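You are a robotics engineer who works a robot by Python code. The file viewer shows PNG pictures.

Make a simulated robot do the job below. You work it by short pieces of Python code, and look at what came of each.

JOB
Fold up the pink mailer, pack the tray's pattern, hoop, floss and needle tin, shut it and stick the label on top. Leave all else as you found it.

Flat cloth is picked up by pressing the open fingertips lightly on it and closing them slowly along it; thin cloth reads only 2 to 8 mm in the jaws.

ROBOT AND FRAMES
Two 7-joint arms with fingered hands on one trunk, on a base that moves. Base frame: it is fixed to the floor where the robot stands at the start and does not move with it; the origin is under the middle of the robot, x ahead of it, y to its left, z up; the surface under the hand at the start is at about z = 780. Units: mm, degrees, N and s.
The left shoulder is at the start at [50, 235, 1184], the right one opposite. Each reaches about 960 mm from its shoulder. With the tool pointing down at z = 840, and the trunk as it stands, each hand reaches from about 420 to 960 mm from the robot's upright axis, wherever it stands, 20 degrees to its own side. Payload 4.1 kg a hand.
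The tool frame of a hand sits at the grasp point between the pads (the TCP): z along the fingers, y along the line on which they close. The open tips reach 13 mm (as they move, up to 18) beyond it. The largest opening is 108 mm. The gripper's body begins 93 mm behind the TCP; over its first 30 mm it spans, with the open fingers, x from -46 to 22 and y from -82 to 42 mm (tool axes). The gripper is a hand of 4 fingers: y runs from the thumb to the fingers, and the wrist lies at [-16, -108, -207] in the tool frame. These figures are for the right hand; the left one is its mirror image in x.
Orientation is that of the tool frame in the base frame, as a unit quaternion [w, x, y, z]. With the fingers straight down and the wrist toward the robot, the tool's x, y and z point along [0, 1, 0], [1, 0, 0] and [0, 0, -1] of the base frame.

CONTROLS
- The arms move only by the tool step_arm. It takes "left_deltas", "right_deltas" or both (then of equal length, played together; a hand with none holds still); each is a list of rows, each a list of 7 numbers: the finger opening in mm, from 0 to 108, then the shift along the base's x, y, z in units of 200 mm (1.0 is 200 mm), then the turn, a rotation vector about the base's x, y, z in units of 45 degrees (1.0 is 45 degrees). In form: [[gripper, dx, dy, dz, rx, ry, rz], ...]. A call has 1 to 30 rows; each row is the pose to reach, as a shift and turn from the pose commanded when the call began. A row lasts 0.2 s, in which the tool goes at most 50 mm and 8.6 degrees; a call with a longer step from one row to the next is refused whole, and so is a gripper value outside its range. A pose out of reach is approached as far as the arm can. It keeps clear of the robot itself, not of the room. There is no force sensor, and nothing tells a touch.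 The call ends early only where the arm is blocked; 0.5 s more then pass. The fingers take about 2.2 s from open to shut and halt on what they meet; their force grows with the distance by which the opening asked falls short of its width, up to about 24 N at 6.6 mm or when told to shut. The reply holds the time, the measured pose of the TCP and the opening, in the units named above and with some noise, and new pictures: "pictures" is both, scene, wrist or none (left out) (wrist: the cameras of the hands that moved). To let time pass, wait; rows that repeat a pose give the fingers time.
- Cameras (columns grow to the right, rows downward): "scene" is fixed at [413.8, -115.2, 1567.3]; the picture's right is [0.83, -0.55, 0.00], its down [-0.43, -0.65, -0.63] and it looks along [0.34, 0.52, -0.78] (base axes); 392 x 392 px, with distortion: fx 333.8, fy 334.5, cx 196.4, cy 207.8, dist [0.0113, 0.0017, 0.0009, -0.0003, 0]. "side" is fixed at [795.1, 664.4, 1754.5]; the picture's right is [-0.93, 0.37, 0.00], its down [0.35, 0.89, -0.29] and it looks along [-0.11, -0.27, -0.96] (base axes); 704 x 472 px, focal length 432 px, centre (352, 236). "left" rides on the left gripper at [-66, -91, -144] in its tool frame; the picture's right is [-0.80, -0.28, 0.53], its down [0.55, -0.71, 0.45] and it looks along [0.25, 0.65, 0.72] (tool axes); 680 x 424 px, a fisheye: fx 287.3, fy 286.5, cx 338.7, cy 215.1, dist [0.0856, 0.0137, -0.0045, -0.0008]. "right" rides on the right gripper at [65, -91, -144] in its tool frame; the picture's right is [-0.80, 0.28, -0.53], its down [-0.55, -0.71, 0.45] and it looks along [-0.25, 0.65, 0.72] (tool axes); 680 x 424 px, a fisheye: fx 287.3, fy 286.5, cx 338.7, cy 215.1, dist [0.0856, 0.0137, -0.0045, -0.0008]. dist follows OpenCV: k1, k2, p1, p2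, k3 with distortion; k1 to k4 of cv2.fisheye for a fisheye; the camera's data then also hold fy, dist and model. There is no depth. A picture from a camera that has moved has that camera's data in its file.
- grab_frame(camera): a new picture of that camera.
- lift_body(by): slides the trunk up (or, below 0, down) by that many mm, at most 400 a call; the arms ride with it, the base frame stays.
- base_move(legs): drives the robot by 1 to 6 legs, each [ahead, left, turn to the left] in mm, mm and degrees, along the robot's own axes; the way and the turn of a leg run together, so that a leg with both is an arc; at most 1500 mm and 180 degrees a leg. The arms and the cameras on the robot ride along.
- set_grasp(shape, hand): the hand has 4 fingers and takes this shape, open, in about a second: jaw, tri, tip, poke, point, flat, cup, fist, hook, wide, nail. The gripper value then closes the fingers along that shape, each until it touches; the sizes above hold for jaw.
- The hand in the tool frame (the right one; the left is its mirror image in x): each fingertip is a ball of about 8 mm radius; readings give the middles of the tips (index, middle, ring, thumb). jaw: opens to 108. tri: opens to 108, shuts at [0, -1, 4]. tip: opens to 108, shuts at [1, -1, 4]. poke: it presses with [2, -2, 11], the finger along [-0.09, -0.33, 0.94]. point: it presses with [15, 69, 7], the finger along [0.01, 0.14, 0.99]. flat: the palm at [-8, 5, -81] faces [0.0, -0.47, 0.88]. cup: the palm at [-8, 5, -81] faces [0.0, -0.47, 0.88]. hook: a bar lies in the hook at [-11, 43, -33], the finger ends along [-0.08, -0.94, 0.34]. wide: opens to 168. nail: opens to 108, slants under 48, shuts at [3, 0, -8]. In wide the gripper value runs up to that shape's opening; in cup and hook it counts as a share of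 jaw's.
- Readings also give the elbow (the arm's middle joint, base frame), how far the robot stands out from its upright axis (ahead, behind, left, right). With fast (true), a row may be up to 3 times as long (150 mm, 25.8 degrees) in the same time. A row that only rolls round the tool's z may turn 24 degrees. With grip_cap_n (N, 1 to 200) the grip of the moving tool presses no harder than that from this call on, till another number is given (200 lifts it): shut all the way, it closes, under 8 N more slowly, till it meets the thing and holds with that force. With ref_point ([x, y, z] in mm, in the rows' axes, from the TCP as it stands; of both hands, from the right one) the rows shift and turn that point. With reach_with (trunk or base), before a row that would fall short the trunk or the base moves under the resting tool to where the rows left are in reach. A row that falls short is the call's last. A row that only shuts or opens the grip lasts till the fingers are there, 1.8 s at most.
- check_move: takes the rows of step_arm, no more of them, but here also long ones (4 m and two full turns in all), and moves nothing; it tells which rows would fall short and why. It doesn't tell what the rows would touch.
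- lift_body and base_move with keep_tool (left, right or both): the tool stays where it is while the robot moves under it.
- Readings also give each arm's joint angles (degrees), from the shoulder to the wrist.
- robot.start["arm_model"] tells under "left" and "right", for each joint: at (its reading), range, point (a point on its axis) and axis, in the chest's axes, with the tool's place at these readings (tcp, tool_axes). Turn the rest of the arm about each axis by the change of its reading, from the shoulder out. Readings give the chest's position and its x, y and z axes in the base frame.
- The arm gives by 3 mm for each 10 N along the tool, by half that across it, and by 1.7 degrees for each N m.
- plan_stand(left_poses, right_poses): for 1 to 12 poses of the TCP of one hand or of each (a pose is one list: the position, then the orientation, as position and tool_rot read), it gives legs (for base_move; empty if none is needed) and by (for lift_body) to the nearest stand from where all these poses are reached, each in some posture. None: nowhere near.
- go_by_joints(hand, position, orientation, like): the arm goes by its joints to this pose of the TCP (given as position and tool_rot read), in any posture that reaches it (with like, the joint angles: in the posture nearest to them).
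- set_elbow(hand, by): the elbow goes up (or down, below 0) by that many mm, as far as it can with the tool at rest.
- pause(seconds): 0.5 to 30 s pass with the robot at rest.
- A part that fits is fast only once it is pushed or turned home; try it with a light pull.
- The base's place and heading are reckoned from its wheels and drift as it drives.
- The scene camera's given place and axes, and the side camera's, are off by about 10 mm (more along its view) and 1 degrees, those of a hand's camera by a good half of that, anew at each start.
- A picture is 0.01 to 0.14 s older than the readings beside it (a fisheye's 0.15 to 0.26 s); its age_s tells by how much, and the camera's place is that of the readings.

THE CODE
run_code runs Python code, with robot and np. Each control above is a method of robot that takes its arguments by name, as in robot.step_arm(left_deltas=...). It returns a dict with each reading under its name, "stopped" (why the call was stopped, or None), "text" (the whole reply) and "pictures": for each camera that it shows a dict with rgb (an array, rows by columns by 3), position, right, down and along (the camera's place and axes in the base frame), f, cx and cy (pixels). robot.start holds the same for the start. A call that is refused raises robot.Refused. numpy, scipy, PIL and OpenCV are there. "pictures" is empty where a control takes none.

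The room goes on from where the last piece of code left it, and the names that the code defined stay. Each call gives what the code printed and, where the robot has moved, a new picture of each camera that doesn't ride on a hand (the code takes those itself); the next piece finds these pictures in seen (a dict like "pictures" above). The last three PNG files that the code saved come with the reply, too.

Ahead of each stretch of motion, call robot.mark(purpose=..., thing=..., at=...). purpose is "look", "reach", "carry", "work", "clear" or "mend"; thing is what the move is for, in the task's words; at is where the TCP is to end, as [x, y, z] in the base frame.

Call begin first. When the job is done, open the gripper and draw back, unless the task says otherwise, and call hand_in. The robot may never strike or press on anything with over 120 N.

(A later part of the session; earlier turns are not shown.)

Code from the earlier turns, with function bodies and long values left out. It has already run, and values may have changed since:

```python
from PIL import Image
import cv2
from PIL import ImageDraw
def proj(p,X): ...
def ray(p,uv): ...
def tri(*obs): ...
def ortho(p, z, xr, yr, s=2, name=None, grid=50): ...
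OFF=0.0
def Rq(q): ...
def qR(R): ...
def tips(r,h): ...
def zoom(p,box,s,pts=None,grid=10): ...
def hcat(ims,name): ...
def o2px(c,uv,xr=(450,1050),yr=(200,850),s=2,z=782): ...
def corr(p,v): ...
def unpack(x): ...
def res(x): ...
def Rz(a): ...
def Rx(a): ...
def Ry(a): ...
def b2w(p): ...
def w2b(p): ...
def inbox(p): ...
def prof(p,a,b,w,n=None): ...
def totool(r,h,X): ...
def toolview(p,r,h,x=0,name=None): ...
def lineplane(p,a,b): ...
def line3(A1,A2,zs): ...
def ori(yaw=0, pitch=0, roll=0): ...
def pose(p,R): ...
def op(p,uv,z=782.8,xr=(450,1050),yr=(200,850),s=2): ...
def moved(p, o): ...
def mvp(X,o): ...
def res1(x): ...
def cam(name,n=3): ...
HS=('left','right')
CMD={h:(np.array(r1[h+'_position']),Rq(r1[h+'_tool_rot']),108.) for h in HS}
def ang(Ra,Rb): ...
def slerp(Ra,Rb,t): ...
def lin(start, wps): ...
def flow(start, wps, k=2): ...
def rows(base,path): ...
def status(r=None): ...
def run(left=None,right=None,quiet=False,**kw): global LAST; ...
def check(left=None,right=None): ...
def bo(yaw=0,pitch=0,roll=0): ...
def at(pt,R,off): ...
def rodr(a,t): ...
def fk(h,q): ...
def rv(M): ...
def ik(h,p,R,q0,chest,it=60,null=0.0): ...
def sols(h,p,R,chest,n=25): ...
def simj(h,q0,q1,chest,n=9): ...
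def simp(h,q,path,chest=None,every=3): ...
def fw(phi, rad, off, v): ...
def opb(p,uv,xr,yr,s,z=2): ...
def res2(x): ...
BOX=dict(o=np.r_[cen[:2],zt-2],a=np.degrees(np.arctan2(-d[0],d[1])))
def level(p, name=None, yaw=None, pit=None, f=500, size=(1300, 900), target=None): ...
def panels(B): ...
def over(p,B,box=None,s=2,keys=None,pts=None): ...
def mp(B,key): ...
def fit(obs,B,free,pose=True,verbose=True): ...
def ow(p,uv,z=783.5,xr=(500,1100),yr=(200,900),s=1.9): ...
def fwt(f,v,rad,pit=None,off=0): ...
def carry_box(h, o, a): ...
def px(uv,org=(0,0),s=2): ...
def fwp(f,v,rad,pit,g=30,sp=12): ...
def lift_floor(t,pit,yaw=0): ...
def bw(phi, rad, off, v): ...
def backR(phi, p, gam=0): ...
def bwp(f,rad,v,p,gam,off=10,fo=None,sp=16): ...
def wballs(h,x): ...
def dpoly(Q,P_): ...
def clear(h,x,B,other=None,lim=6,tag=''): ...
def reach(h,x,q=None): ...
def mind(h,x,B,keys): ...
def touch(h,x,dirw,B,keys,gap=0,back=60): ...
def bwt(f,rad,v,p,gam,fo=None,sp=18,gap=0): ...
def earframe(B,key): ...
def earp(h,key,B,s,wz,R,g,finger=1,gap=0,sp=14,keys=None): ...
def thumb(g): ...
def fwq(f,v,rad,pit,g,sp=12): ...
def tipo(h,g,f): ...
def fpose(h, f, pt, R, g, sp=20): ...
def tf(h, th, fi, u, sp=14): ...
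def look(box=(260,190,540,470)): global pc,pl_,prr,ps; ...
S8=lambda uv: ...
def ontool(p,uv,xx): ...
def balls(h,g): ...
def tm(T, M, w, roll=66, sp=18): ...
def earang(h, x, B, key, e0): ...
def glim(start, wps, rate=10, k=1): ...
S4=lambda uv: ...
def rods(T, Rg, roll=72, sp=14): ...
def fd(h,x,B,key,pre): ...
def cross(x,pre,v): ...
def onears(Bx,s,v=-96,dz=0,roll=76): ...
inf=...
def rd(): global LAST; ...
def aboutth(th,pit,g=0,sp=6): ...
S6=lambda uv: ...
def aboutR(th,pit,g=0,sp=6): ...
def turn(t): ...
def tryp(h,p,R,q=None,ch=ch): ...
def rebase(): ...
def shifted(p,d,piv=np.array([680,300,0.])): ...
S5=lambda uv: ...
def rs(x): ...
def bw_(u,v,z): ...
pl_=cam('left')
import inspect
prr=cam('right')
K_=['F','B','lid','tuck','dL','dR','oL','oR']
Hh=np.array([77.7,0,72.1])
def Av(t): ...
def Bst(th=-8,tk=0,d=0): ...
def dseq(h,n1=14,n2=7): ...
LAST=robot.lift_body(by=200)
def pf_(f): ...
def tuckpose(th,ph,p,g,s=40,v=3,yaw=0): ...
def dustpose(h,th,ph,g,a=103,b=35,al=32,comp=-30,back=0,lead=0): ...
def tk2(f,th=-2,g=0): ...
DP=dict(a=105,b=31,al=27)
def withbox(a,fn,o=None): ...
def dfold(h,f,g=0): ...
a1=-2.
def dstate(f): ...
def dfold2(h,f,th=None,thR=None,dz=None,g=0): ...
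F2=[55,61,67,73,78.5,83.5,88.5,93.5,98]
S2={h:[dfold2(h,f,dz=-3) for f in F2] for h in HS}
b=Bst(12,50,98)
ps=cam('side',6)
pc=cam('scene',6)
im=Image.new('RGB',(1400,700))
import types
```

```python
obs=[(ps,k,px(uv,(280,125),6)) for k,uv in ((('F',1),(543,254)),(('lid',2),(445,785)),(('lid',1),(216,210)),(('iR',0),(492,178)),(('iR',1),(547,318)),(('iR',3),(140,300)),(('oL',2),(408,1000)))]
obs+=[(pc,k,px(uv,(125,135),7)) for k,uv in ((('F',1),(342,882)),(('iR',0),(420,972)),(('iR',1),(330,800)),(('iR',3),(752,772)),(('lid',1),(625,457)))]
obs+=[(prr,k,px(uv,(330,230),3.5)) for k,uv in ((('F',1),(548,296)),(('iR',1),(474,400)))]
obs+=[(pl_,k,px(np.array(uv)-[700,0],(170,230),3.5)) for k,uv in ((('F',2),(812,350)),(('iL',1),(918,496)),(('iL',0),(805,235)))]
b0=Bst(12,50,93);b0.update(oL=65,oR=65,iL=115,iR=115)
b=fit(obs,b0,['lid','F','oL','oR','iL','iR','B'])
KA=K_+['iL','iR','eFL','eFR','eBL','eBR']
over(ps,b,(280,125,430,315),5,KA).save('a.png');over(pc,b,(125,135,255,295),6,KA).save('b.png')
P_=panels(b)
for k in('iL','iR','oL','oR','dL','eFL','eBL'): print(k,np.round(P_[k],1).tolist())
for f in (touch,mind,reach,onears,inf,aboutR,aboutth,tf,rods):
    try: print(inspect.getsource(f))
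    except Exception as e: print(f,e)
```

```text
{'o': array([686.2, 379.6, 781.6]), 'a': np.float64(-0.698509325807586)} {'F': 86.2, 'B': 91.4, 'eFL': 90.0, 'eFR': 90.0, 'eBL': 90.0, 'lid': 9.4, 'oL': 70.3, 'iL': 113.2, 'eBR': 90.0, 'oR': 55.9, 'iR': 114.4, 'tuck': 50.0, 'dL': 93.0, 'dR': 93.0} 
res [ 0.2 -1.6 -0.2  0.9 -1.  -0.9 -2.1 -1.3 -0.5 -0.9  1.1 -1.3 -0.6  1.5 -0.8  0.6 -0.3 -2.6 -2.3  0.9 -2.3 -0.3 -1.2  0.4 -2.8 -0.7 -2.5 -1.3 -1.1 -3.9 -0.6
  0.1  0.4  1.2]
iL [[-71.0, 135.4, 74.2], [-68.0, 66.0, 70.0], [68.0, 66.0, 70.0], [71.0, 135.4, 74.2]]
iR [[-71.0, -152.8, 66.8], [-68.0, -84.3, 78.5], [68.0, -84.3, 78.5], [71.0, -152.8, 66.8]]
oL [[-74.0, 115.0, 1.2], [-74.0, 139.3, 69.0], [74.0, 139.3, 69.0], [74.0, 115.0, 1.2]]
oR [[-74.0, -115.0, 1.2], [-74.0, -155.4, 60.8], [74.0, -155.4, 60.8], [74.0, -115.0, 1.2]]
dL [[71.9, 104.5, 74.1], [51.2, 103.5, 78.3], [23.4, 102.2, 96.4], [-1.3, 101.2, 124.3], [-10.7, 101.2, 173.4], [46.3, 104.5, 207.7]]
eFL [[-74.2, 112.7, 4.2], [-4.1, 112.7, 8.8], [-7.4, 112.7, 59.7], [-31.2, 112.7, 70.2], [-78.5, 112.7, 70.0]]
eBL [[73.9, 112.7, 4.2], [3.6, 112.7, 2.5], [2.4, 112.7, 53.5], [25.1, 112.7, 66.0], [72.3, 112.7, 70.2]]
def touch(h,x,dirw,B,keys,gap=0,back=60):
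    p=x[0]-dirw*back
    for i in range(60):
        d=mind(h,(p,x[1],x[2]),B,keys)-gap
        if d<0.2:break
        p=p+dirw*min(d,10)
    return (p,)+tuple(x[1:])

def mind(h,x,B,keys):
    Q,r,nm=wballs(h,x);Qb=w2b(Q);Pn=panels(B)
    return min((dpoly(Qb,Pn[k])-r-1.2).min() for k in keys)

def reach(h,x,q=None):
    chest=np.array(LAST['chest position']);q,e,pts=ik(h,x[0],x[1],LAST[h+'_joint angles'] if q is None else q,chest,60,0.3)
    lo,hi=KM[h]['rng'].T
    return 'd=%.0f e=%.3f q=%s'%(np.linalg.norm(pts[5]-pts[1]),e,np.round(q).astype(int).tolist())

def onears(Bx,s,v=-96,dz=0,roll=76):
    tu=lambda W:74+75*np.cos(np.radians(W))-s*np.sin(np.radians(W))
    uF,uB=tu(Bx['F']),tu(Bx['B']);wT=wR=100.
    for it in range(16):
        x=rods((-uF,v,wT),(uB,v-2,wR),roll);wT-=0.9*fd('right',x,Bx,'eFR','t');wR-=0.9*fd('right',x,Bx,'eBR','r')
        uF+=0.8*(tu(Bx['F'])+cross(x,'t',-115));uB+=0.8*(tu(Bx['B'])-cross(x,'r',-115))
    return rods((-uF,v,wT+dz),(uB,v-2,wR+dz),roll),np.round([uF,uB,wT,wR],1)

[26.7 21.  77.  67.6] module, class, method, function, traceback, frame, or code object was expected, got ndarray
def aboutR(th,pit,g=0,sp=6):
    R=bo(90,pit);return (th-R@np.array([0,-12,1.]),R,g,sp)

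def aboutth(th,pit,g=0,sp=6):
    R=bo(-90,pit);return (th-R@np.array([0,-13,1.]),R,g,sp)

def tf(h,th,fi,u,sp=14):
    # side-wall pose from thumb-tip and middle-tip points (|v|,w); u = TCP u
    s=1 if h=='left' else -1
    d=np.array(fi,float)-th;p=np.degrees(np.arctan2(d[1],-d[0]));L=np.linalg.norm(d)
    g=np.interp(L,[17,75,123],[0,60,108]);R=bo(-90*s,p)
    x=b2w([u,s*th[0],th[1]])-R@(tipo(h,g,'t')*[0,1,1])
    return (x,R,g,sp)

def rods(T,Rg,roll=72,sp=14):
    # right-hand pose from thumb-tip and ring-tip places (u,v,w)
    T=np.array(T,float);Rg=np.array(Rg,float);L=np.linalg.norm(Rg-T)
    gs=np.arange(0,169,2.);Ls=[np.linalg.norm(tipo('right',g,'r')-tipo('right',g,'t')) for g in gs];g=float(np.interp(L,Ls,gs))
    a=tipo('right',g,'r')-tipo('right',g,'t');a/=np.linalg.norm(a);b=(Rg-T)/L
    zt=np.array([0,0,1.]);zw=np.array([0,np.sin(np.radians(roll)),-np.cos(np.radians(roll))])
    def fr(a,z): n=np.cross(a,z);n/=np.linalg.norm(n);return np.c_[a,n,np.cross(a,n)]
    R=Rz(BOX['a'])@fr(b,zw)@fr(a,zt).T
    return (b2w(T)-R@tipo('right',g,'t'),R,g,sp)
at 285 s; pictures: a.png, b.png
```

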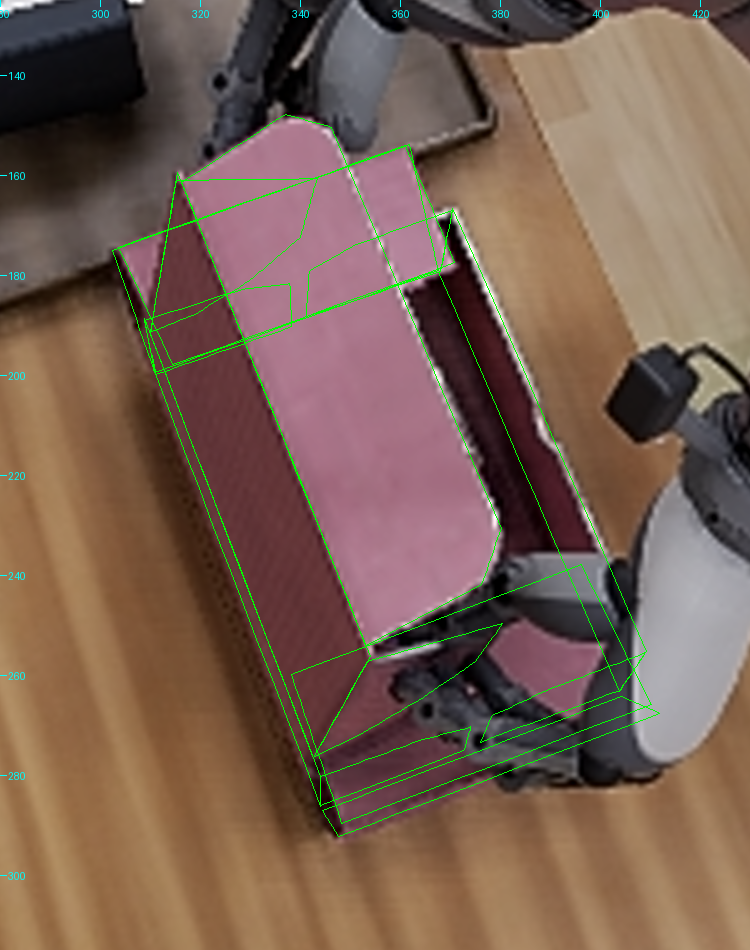

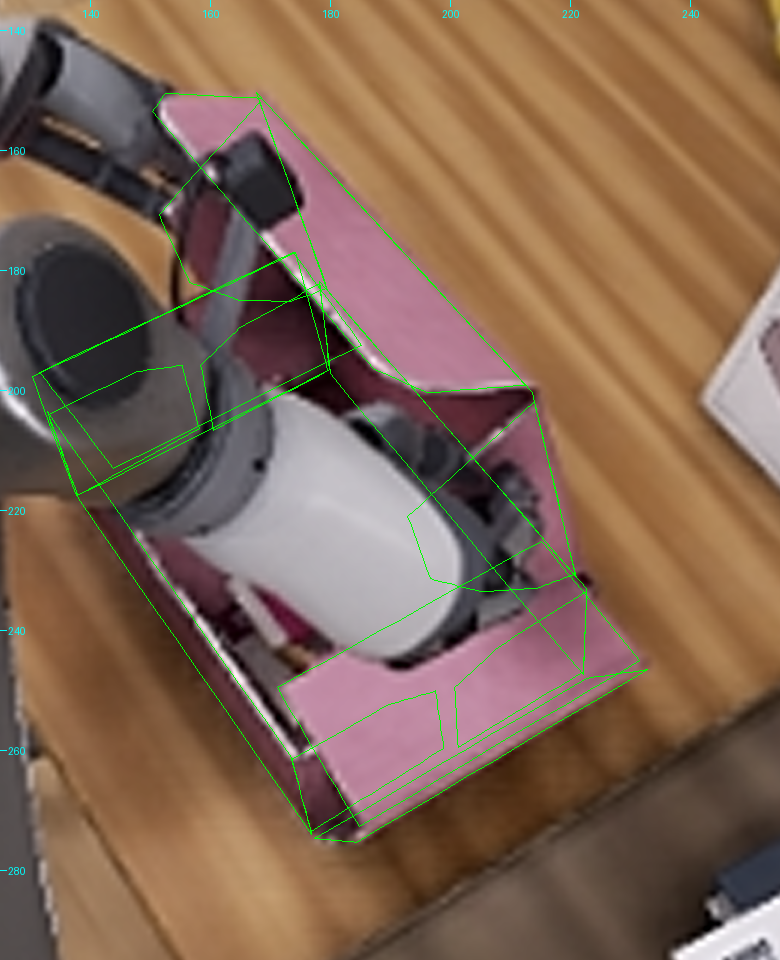

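```python
def show(n):
    v=globals()[n]
    if isinstance(v,dict): print(n,{k:(round(float(x),1) if np.isscalar(x) else type(x).__name__) for k,x in v.items()})
    elif isinstance(v,(list,tuple)) and len(v) and isinstance(v[0],tuple) and isinstance(v[0][0],np.ndarray):
        print(n,len(v))
        for x in v[:14]:
            R=Rz(5.5)@x[1];print('   ',np.round(x[0]),'z',np.round(R[:,2],2),'y',np.round(R[:,1],2),'g',round(float(x[2]),1))
    else: print(n,str(v)[:300])
for n_ in ('B0','Bx','F_','B_','eF','eB','W1','W2','W3','Wp','dn','turn','poke','hold','back','Lp2','cL','cR','S4','S5','S6','S8'): 
    try: show(n_)
    except Exception as e: print(n_,e)
import os;print(os.getcwd(),sorted(os.listdir('.'))[:100])
```

```text
B0 {'o': 'ndarray', 'a': 9.3}
Bx {'F': 89.0, 'B': 89.0, 'eFL': 100.0, 'eFR': 86.0, 'eBL': 105.2, 'lid': 0.0, 'oL': 90.7, 'iL': 50.6, 'eBR': 88.0}
F_ 89
B_ 89
eF 85
eB 85
W1 9
    [483. 289. 722.] z [ 0.1  0.8 -0.6] y [0.1 0.6 0.8] g 108.0
    [487. 307. 721.] z [ 0.1  0.8 -0.6] y [0.1 0.6 0.8] g 108.0
    [490. 313. 743.] z [ 0.1  0.8 -0.6] y [0.1 0.6 0.8] g 108.0
    [502. 327. 779.] z [ 0.1  0.8 -0.6] y [0.1 0.6 0.8] g 98.0
    [520. 348. 820.] z [ 0.1  0.7 -0.7] y [0.1 0.7 0.7] g 80.0
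    [549. 378. 854.] z [ 0.1  0.7 -0.7] y [0.1 0.7 0.7] g 66.0
    [581. 411. 869.] z [ 0.1  0.7 -0.7] y [0.1 0.7 0.7] g 62.0
    [603. 449. 874.] z [ 0.1  0.8 -0.6] y [0.1 0.6 0.8] g 58.2
    [608. 471. 865.] z [ 0.1  0.7 -0.7] y [0.1 0.7 0.7] g 52.7
W2 4
    [626. 671. 866.] z [ 0.2 -0.7 -0.7] y [ 0.2 -0.6  0.7] g 54.9
    [626. 671. 879.] z [ 0.3 -0.8 -0.6] y [ 0.2 -0.6  0.8] g 62.2
    [630. 659. 870.] z [ 0.2 -0.6 -0.7] y [ 0.2 -0.7  0.7] g 65.7
    [631. 653. 855.] z [ 0.2 -0.5 -0.9] y [ 0.3 -0.8  0.5] g 61.7
W3 5
    [679. 481. 852.] z [-0.1  0.4 -0.9] y [-0.2  0.9  0.4] g 50.0
    [679. 480. 839.] z [-0.1  0.2 -1. ] y [-0.2  0.9  0.2] g 42.7
    [680. 476. 827.] z [-0.  0. -1.] y [-0.3  1.   0. ] g 32.1
    [681. 471. 820.] z [ 0.  -0.1 -1. ] y [-0.2  1.  -0.1] g 20.9
    [681. 467. 814.] z [ 0.1 -0.2 -1. ] y [-0.2  0.9 -0.2] g 10.7
Wp 8
    [615. 432. 882.] z [ 0.   0.6 -0.8] y [0.  0.8 0.6] g 56.0
    [633. 383. 884.] z [-0.1  0.5 -0.8] y [-0.1  0.8  0.5] g 58.0
    [662. 344. 875.] z [-0.1  0.5 -0.9] y [-0.2  0.8  0.5] g 60.0
    [694. 344. 873.] z [-0.1  0.5 -0.9] y [-0.2  0.8  0.5] g 60.0
    [695. 369. 873.] z [-0.1  0.5 -0.8] y [-0.2  0.8  0.5] g 60.0
    [690. 406. 878.] z [-0.2  0.6 -0.8] y [-0.2  0.8  0.6] g 60.0
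    [684. 451. 876.] z [-0.2  0.7 -0.7] y [-0.2  0.7  0.7] g 56.3
    [680. 474. 865.] z [-0.2  0.7 -0.7] y [-0.2  0.7  0.7] g 52.7
dn [  0.   0. -13.]
turn <function turn at 0x7f459d1d74c0>
poke (array([586.8, 418.7, 811.6]), array([[-1. ,  0.2,  0.1],
       [ 0.2,  0.9,  0.2],
       [ 0. ,  0.2, -1. ]]), 100, 14)
hold (array([644.6, 654.1, 790.8]), array([[ 1. , -0.2,  0. ],
       [-0.2, -1. ,  0. ],
       [ 0. ,  0. , -1. ]]), 108, 14)
back 4
    [573. 377. 814.] z [ 0.   0.3 -1. ] y [0.1 1.  0.3] g 100.0
    [541. 329. 819.] z [ 0.1  0.3 -0.9] y [0.1 0.9 0.3] g 102.0
    [487. 286. 796.] z [ 0.1  0.7 -0.7] y [0.1 0.7 0.7] g 108.0
    [473. 282. 735.] z [ 0.1  0.8 -0.6] y [0.1 0.6 0.8] g 108.0
Lp2 20
    [678. 688. 811.] z [-0.  -0.1 -1. ] y [-0.2 -1.   0.1] g 0.0
    [670. 688. 811.] z [-0.  -0.1 -1. ] y [-0.2 -1.   0.1] g 0.0
    [660. 688. 811.] z [-0.  -0.1 -1. ] y [-0.2 -1.   0.1] g 0.0
    [654. 688. 811.] z [-0.  -0.1 -1. ] y [-0.2 -1.   0.1] g 0.0
    [654. 688. 811.] z [-0.  -0.1 -1. ] y [-0.2 -1.   0.1] g 0.0
    [654. 688. 811.] z [-0.  -0.1 -1. ] y [-0.2 -1.   0.1] g 0.0
    [654. 688. 811.] z [-0.  -0.1 -1. ] y [-0.2 -1.   0.1] g 0.0
    [654. 688. 811.] z [-0.  -0.1 -1. ] y [-0.2 -1.   0.1] g 0.0
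    [654. 688. 811.] z [-0.  -0.1 -1. ] y [-0.2 -1.   0.1] g 0.0
    [654. 688. 811.] z [-0.  -0.1 -1. ] y [-0.2 -1.   0.1] g 0.0
    [654. 688. 811.] z [-0.  -0.1 -1. ] y [-0.2 -1.   0.1] g 0.0
    [654. 688. 811.] z [-0.  -0.1 -1. ] y [-0.2 -1.   0.1] g 0.0
    [654. 688. 811.] z [-0.  -0.1 -1. ] y [-0.2 -1.   0.1] g 0.0
    [654. 688. 811.] z [-0.  -0.1 -1. ] y [-0.2 -1.   0.1] g 0.0
cL (array([645.3, 657.1, 788.1]), array([[ 1. , -0.2,  0. ],
       [-0.2, -1. ,  0. ],
       [ 0. ,  0. , -1. ]]), 108.0)
cR (array([681.3, 466.9, 809.1]), array([[-1. , -0.2, -0. ],
       [-0.2,  1. ,  0.1],
       [ 0. ,  0.1, -1. ]]), 0)
S4 <function <lambda> at 0x7f459cf69bc0>
S5 <function <lambda> at 0x7f459cf576a0>
S6 <function <lambda> at 0x7f459cf6b920>
S8 <function <lambda> at 0x7f459d1d6c00>
/workdir/runs/start0 ['.link', '.mark', '.new', '.shown', 'a.png', 'b.png', 'c.png', 'card1.png', 'card2.png', 'l.png', 'left.png', 'now.json', 'o1.png', 'o2.png', 'o3.png', 'pics', 'printed.txt', 'r.png', 'right.png', 'scene.png', 'side.png']
at 285 s; pictures: none, as the robot has not moved
```

```python
B=dict(b)
def setH(Bang):
    global Hh
    Hh=np.array([74+71*np.cos(np.radians(Bang)),0,1.2+71*np.sin(np.radians(Bang))])
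setH(B['B']);thn=B['B']+B['lid']-90
for h in HS:
    p=np.array(LAST[h+'_position'])+3.5*Rq(LAST[h+'_tool_rot'])[:,2];q=w2b(p)-Hh
    q=Ry(thn)@q;print(h,'a',q[2],'b',-q[0],'v',q[1])
    x=dustpose(h,thn,98,0,comp=-30,**DP);print(x[0]-CMD[h][0],x[0]-np.array(LAST[h+'_position']),ang(x[1],CMD[h][1]))
```

```text
left a 104.54706739234022 b 28.30105812532229 v 104.09602909331826
[-4.  -0.4  4.2] [-2.4 -3.9  0.1] 3.4056208118112696
right a 103.8714101583131 b 32.61724190266158 v -105.21321149600055
[ 0.6 -0.6  4.2] [1.9 4.9 1.6] 3.4056208118112705
at 285 s; pictures: none, as the robot has not moved
```

```python
BOX['a']=-1.6
DP=dict(a=104.3,b=30.5,al=27)
def dback(h,t):
    f=98+(52-98)*t;th=thn+(-11-thn)*t;thR=14+(-8-14)*t
    x=dustpose(h,th,f,0,comp=-30*(f/98)**2.4,**DP);y=dustpose(h,thR,f,0,comp=-30*(f/98)**2.4,**DP)
    dz=np.interp(t,[0,.3,.7,1],[-3,-1.5,-1.5,-3])
    return (x[0]+3.5*x[1][:,2]-3.5*y[1][:,2]+[-2,0,dz],y[1],0)
S3={h:[dback(h,t) for t in np.linspace(0,1,10)[1:]] for h in HS}
for h in HS: print(S3[h][0][0]-CMD[h][0],ang(S3[h][0][1],CMD[h][1]))
robot.mark(purpose='mend',thing='side walls of the mailer',at=S3['right'][-1][0].round().tolist())
run(left=S3['left'],right=S3['right'])
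look();b=dict(B);b.update(lid=-11+90-B['B'],dL=52,dR=52)
over(ps,b,(260,125,430,315),5,KA).save('a.png');over(pc,b,(125,115,265,295),5,KA).save('b.png')
im=Image.new('RGB',(1020,1272));im.paste(over(prr,b,None,1.5,KA),(0,0));im.paste(over(pl_,b,None,1.5,KA),(0,636));im.save('c.png')
```

```text
[0.2 1.8 3.2] 5.282939016689702
[ 1.5 -3.7  3.2] 5.673030762289437
left pos [754.6 502.3 964.6] box [ 64.9 124.6 183. ] err [-1.1  0.1  3.6] rot [ 0.1 -0.2  0. ] gap 0.0 q [50, 42, -52, 108, 34, -93, 120]
right pos [749.8 252.5 963.4] box [  67.1 -125.2  181.8] err [ 1.1 -0.6  2.4] rot [ 0.2 -0.2  0.4] gap 1.0 q [47, 23, -44, 101, 20, -105, 115]
at 288 s; pictures: scene, side, a.png, b.png, c.png
```

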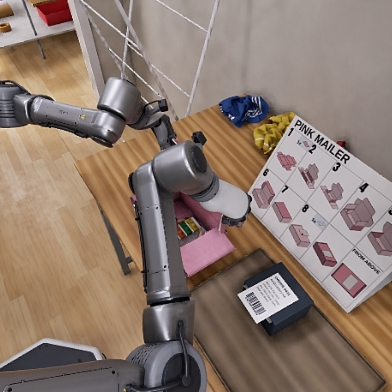

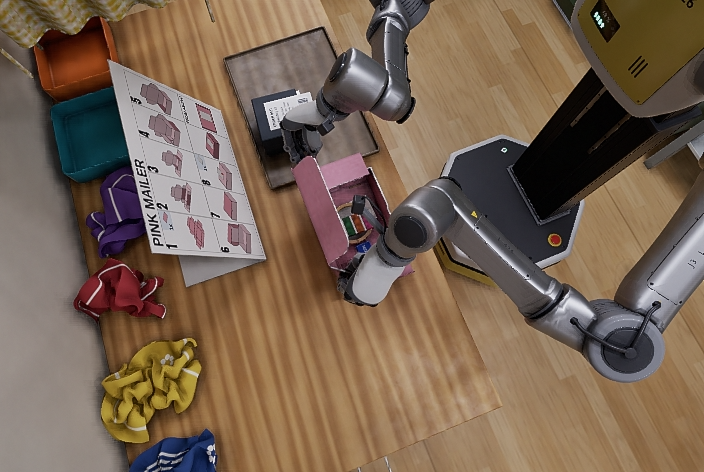

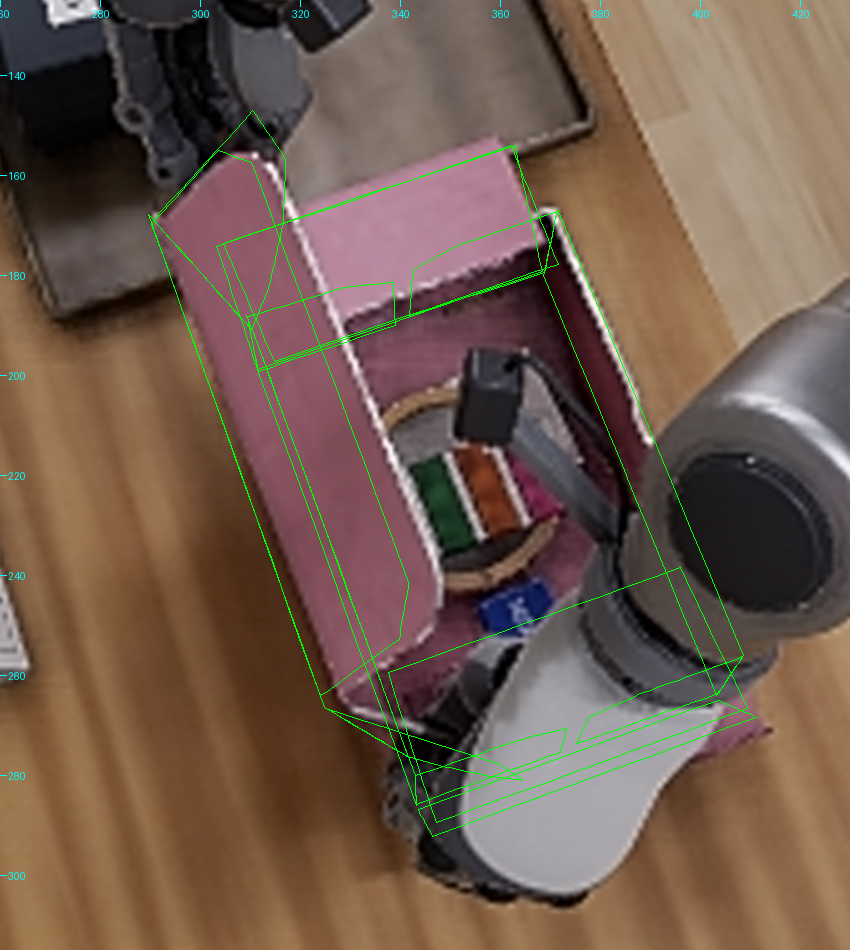

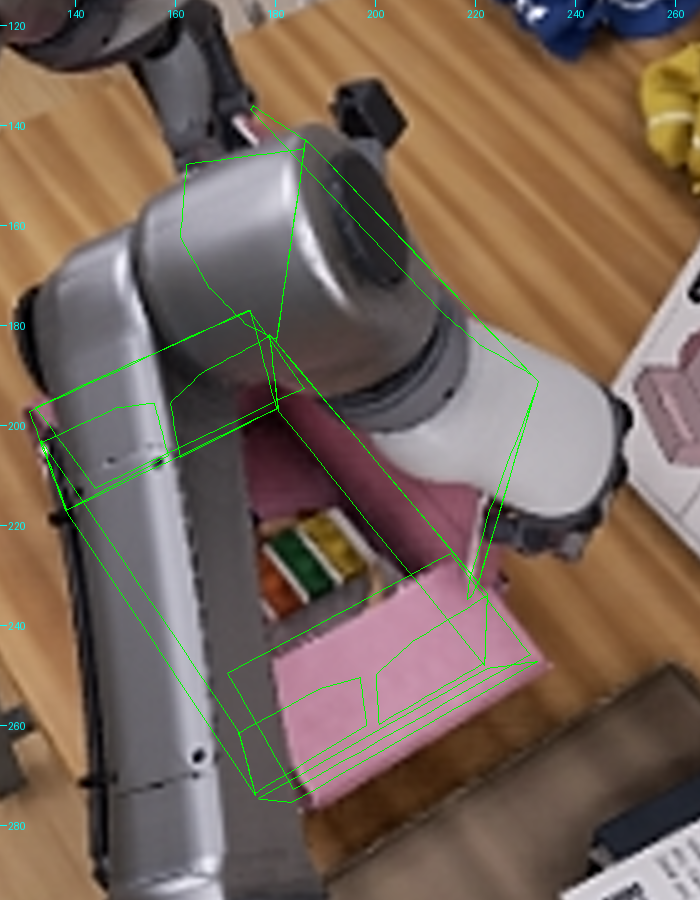

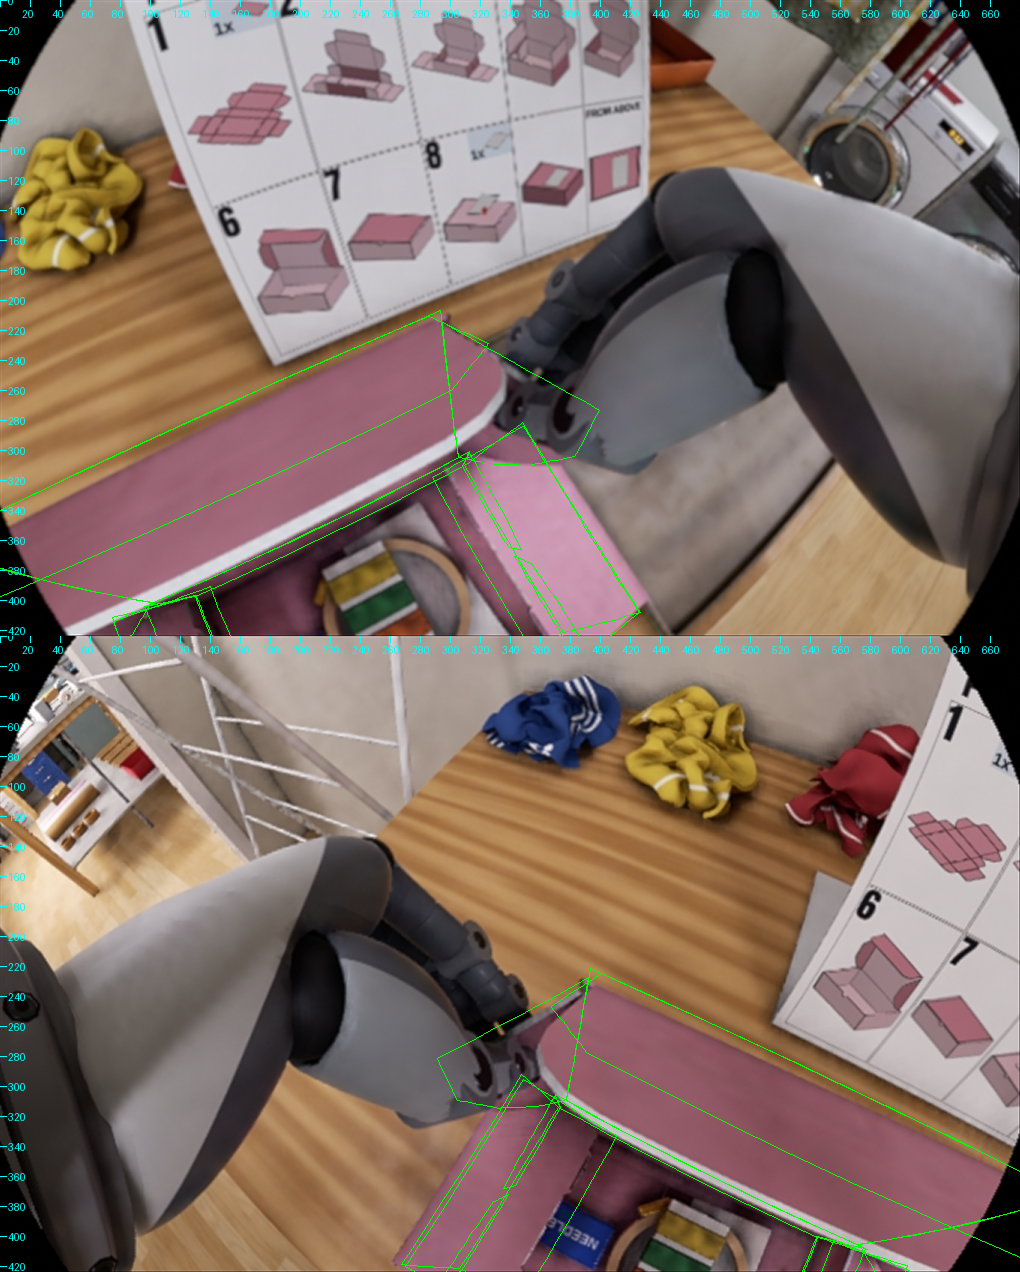

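```python
zoom(ps,(280,125,430,315),6,None,grid=10).save('a.png')
zoom(pl_,(250,200,560,424),4,None,grid=20).save('b.png')
zoom(prr,(150,190,460,424),4,None,grid=20).save('c.png')
```

```text
at 288 s; pictures: a.png, b.png, c.png
```

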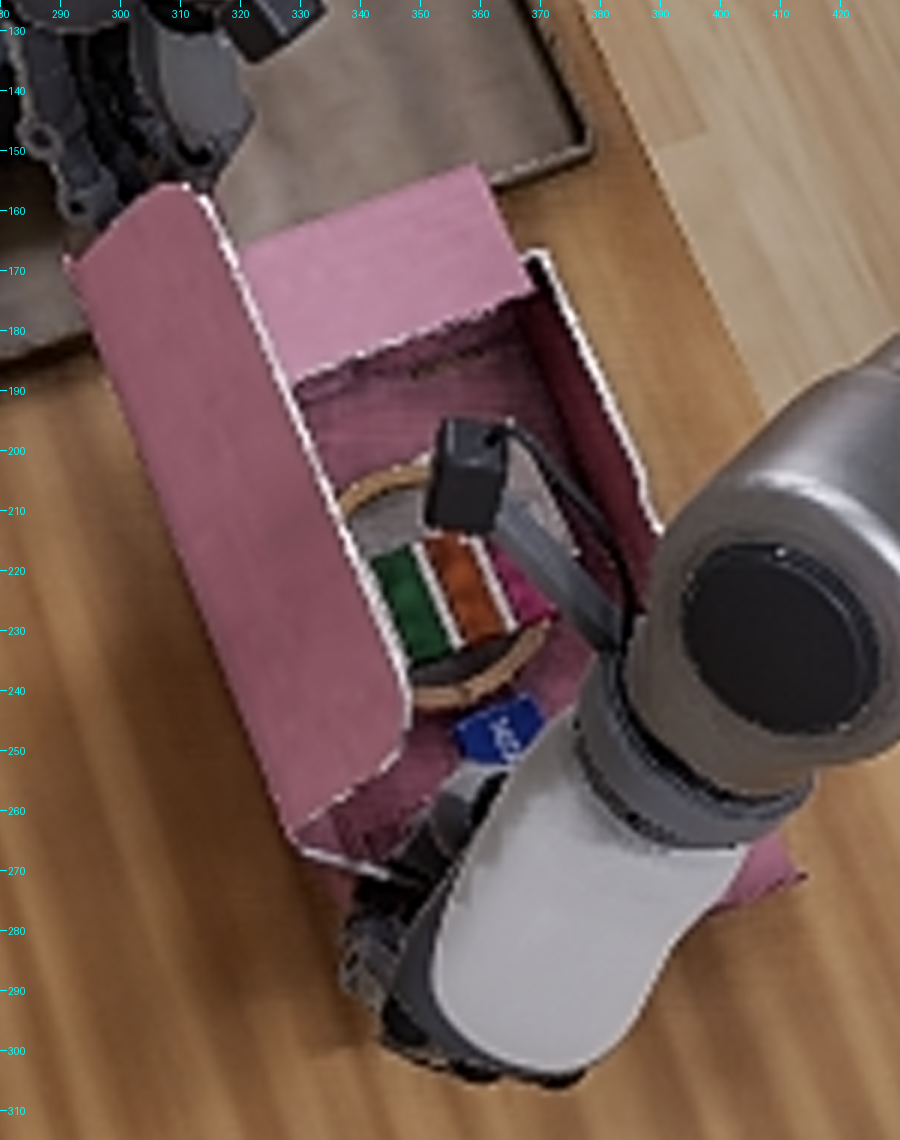

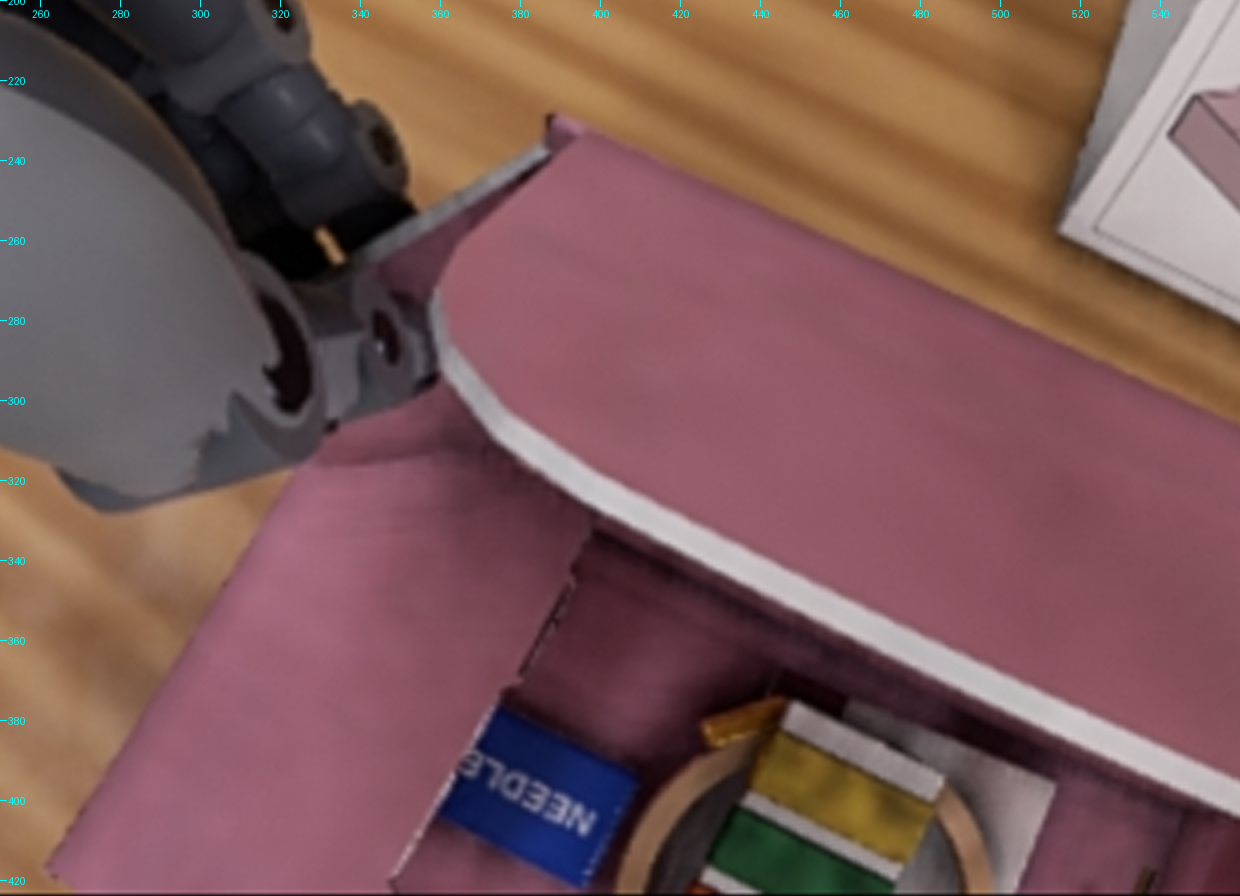

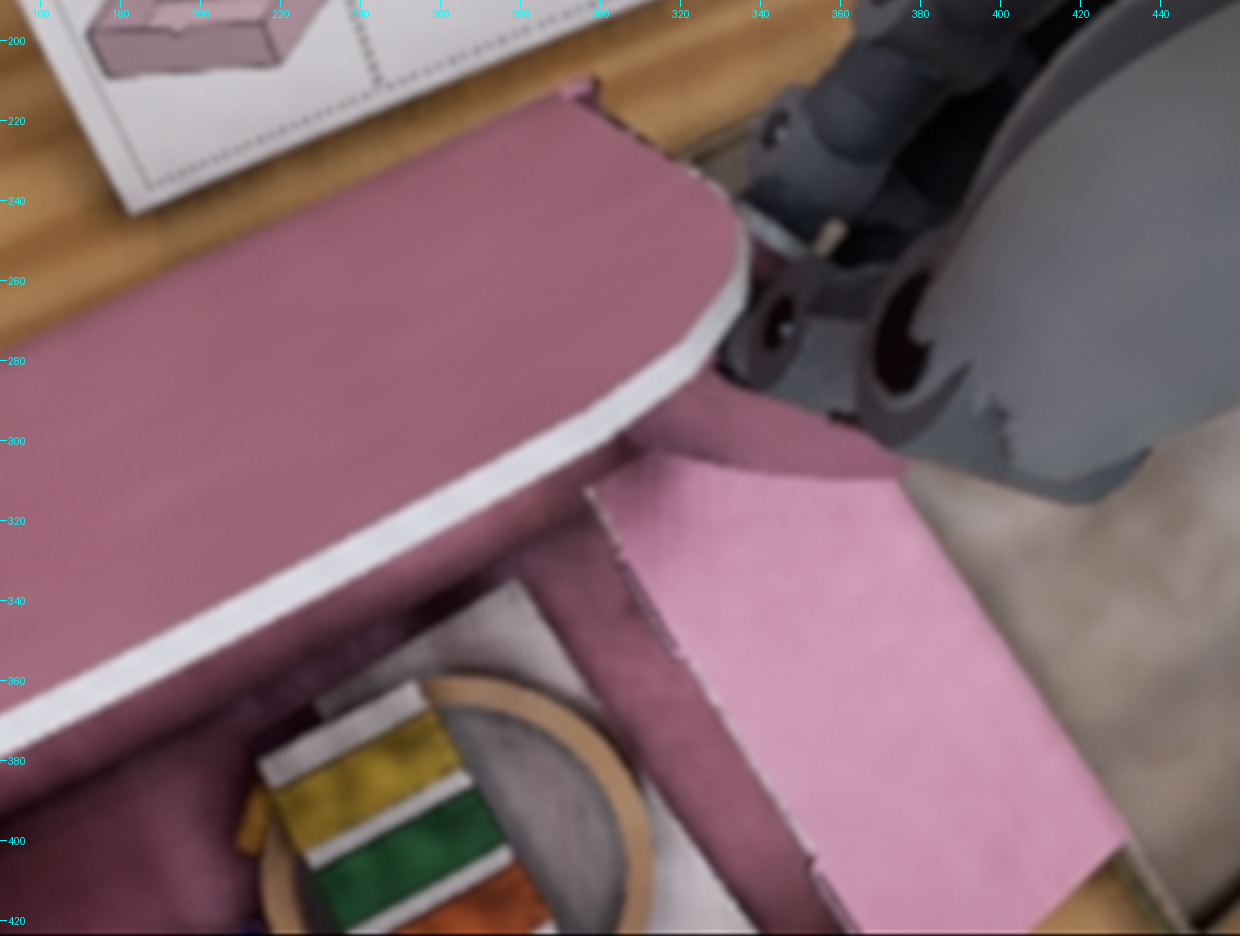

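```python
obs=[(ps,k,px(uv,(280,125),6)) for k,uv in ((('F',1),(543,254)),(('lid',2),(298,845)),(('lid',1),(66,262)),(('iR',0),(478,163)),(('iR',1),(535,292)),(('oL',1),(806,877)))]
obs+=[(prr,k,px(uv,(150,190),4)) for k,uv in ((('lid',1),(597,82)),(('iR',2),(587,490)),(('iR',0),(1128,835)),(('tuck',2),(690,365)))]
obs+=[(pl_,k,px(uv,(250,200),4)) for k,uv in ((('lid',2),(550,117)),(('iL',2),(592,530)),(('iL',0),(48,868)),(('tuck',3),(500,435)))]
obs+=[(pc,k,px(uv,(125,115),5)) for k,uv in ((('iR',3),(552,665)),(('iR',0),(312,806)))]
b=fit(obs,b,['lid','F','oL','oR','iL','iR','B','tuck'])
P_=panels(b)
for k in('iL','iR','oL','oR','B','tuck'): print(k,np.round(P_[k],1).tolist())
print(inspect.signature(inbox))
def boxortho(p,w,ur=(-100,110),vr=(-170,170),s=3.5):
    us=np.arange(ur[1],ur[0],-1/s);vs=np.arange(vr[1],vr[0],-1/s);V_,U_=np.meshgrid(vs,us)
    X=b2w(np.stack([U_,V_,np.full_like(U_,w)],-1).reshape(-1,3)).reshape(U_.shape+(3,));uv=proj(p,X).astype(np.float32)
    im=Image.fromarray(cv2.remap(p['rgb'],uv[...,0]-OFF,uv[...,1]-OFF,cv2.INTER_CUBIC));d=ImageDraw.Draw(im)
    for u in range(int(np.ceil(ur[0]/20)*20),int(ur[1]),20):
        d.text((2,(ur[1]-u)*s-5),str(u),fill=(0,255,255))
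        for v in range(int(np.ceil(vr[0]/20)*20),int(vr[1]),20):
            x,y=(vr[1]-v)*s,(ur[1]-u)*s;d.line([x-3,y,x+3,y],fill=(0,255,255));d.line([x,y-3,x,y+3],fill=(0,255,255))
    for v in range(int(np.ceil(vr[0]/20)*20),int(vr[1]),20): d.text(((vr[1]-v)*s-8,2),str(v),fill=(0,255,255))
    return im
boxortho(pl_,12).save('a.png');boxortho(prr,20).save('b.png');boxortho(ps,20).save('c.png')
```

```text
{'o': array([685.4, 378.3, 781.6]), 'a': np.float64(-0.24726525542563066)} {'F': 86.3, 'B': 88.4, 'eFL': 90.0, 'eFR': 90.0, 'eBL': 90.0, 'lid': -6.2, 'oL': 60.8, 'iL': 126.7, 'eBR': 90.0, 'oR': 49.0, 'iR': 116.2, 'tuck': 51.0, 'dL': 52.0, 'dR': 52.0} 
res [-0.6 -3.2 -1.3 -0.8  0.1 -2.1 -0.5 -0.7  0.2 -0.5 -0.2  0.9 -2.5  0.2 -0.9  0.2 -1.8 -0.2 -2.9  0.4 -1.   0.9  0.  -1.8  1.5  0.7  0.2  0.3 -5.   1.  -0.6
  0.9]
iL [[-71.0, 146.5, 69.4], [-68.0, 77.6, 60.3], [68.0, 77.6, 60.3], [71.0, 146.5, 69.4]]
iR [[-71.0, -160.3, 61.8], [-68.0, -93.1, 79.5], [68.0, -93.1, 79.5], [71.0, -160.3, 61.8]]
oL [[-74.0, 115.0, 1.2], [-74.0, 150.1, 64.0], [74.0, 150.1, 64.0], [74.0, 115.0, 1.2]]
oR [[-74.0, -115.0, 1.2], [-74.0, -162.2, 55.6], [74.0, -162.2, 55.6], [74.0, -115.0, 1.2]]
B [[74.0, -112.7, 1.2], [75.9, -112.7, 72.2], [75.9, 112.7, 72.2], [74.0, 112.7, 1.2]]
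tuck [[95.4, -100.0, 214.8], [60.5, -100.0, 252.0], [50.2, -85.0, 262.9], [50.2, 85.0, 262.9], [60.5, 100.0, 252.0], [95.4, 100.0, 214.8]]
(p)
at 288 s; pictures: a.png, b.png, c.png
```

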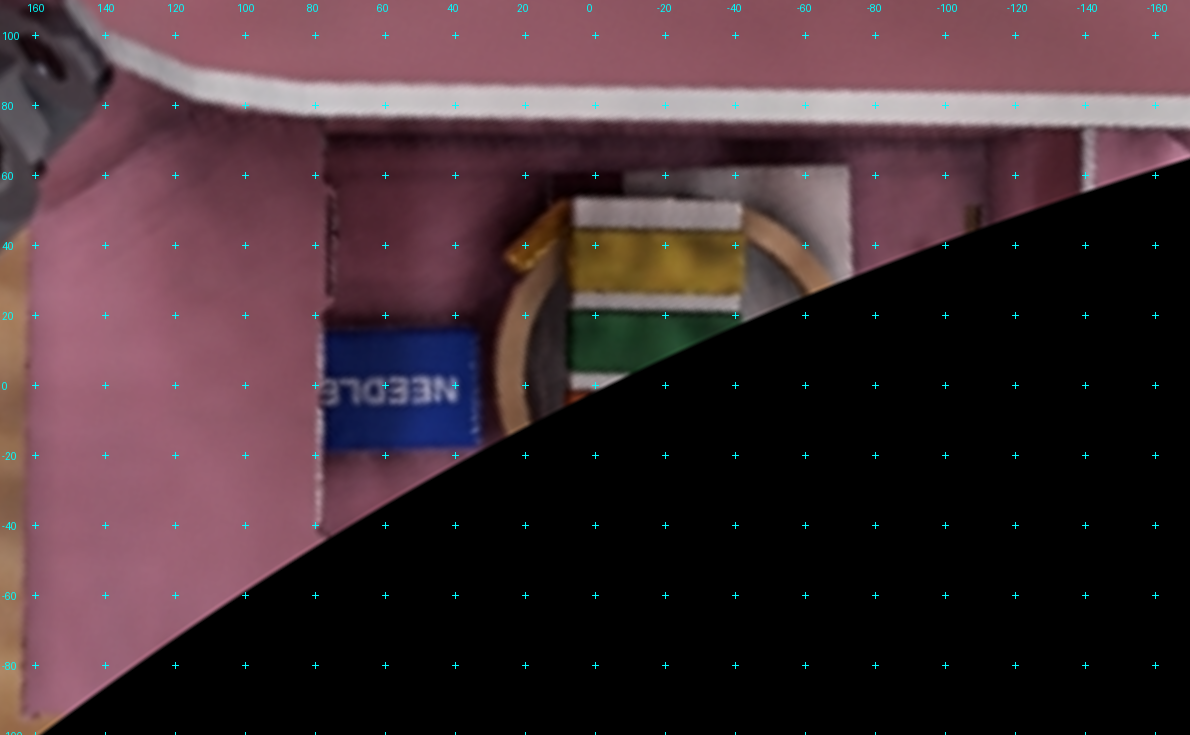

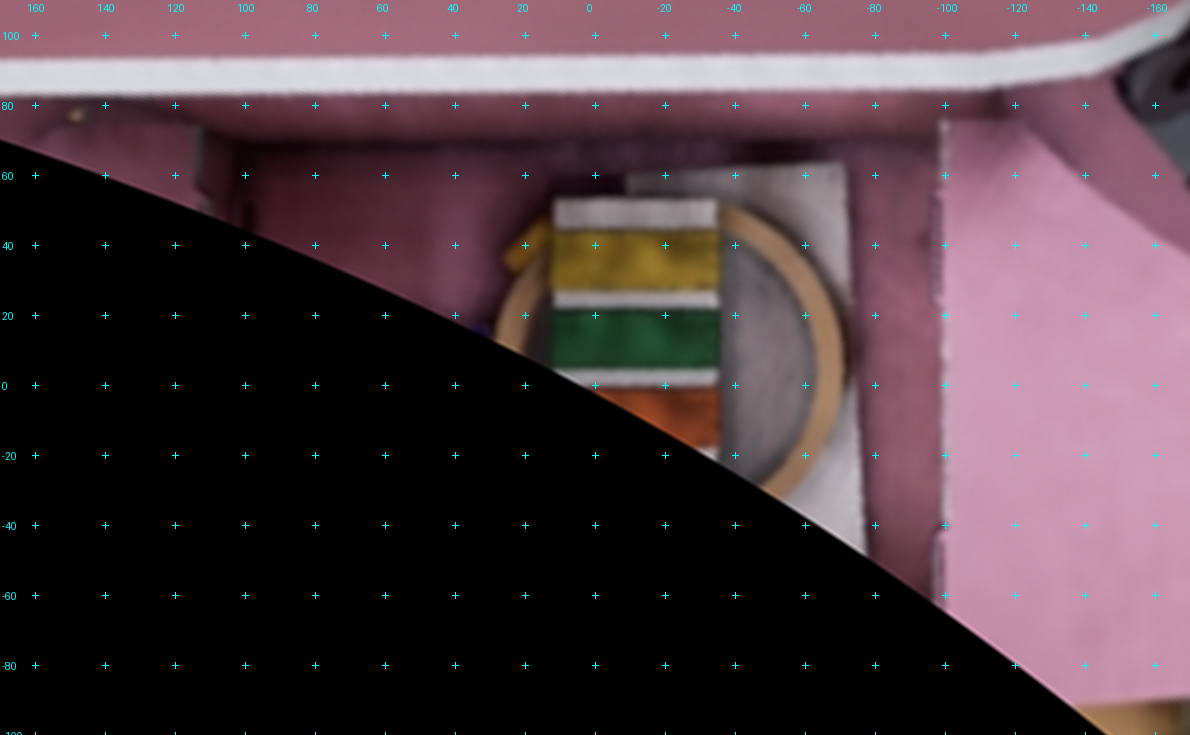

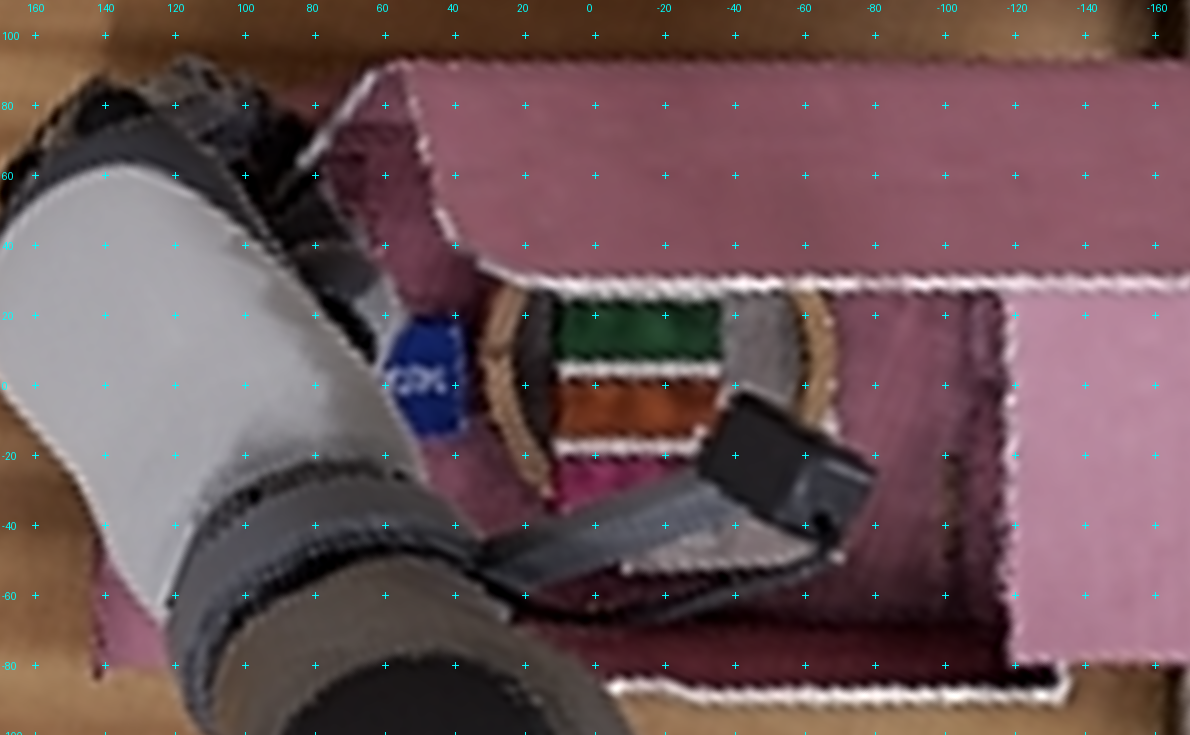

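```python
b.update(oL=61,iL=117);B=dict(b);setH(B['B']);thn=B['B']+B['lid']-90
s=CMD['left'];s2=(s[0],s[1],26)
Rg=bo(0,0,5)
print(Rg[:,2])
back=s[0]-45*(s[1]@np.array([0,0.15,1.]))
pL=[s2]+flow(s2,[(back,s[1],36,16),(b2w([-25,110,200]),bo(18,0,-5),50,24),(b2w([-8,40,120]),Rg,56,26),(b2w([-1,39,62]),Rg,56,20),(b2w([-1,45,38]),Rg,56,12)],1)
for x in pL: clear('left',x,B,CMD['right'],7,str(np.round(w2b(x[0]))))
check(left=pL)
q=simp('left',np.array(LAST['left_joint angles']),pL,every=4)
print(LAST['right_elbow'])
```

```text
[ 0.   0.1 -1. ]
[ 70. 124. 179.] 
[ 66. 128. 194.] 
[ 62. 132. 208.] 
[ 55. 134. 217.] 
[ 42. 131. 218.] 
[ 25. 126. 213.] dL:itip 3
[  8. 120. 209.] dL:mtip 7
[ -8. 115. 204.] 
[-20. 108. 197.] 
[-22.  96. 184.] 
[-18.  82. 168.] 
[-15.  68. 152.] 
[-11.  54. 136.] 
[ -8.  43. 119.] 
[ -6.  40. 101.] 
[-3. 39. 81.] iL:rtip 6
[-2. 40. 65.] iL:r2 1
[-1. 41. 54.] iL:r2 0
[-1. 43. 46.] iL:r1 -1
[-1. 45. 38.] iL:r1 -3
20 rows: every row is in reach
left fingertips at the last pose, as now bent (base frame): [[690.0, 415.0, 816.0], [690.0, 432.0, 818.0], [689.0, 450.0, 824.0], [677.0, 422.0, 819.0]]
0 [51, 43, -54, 107, 35, -91, 120] e0.000 mg 24 elbow [ 428.7  767.8 1101. ]
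4 [56, 50, -59, 115, 41, -92, 120] e0.000 mg 23 elbow [ 430.8  797.9 1153.2]
8 [62, 54, -75, 125, 36, -88, 106] e0.000 mg 19 elbow [ 435.4  806.7 1189.5]
12 [65, 45, -84, 117, 31, -82, 96] e0.000 mg 27 elbow [ 465.6  754.6 1168.6]
16 [59, 39, -85, 107, 24, -77, 91] e0.000 mg 37 elbow [ 460.   730.2 1118.6]
19 [55, 37, -83, 104, 21, -76, 89] e0.000 mg 39 elbow [ 446.4  729.8 1091.5]
[435.3, 11.2, 1029.4]
at 288 s; pictures: scene, side
```

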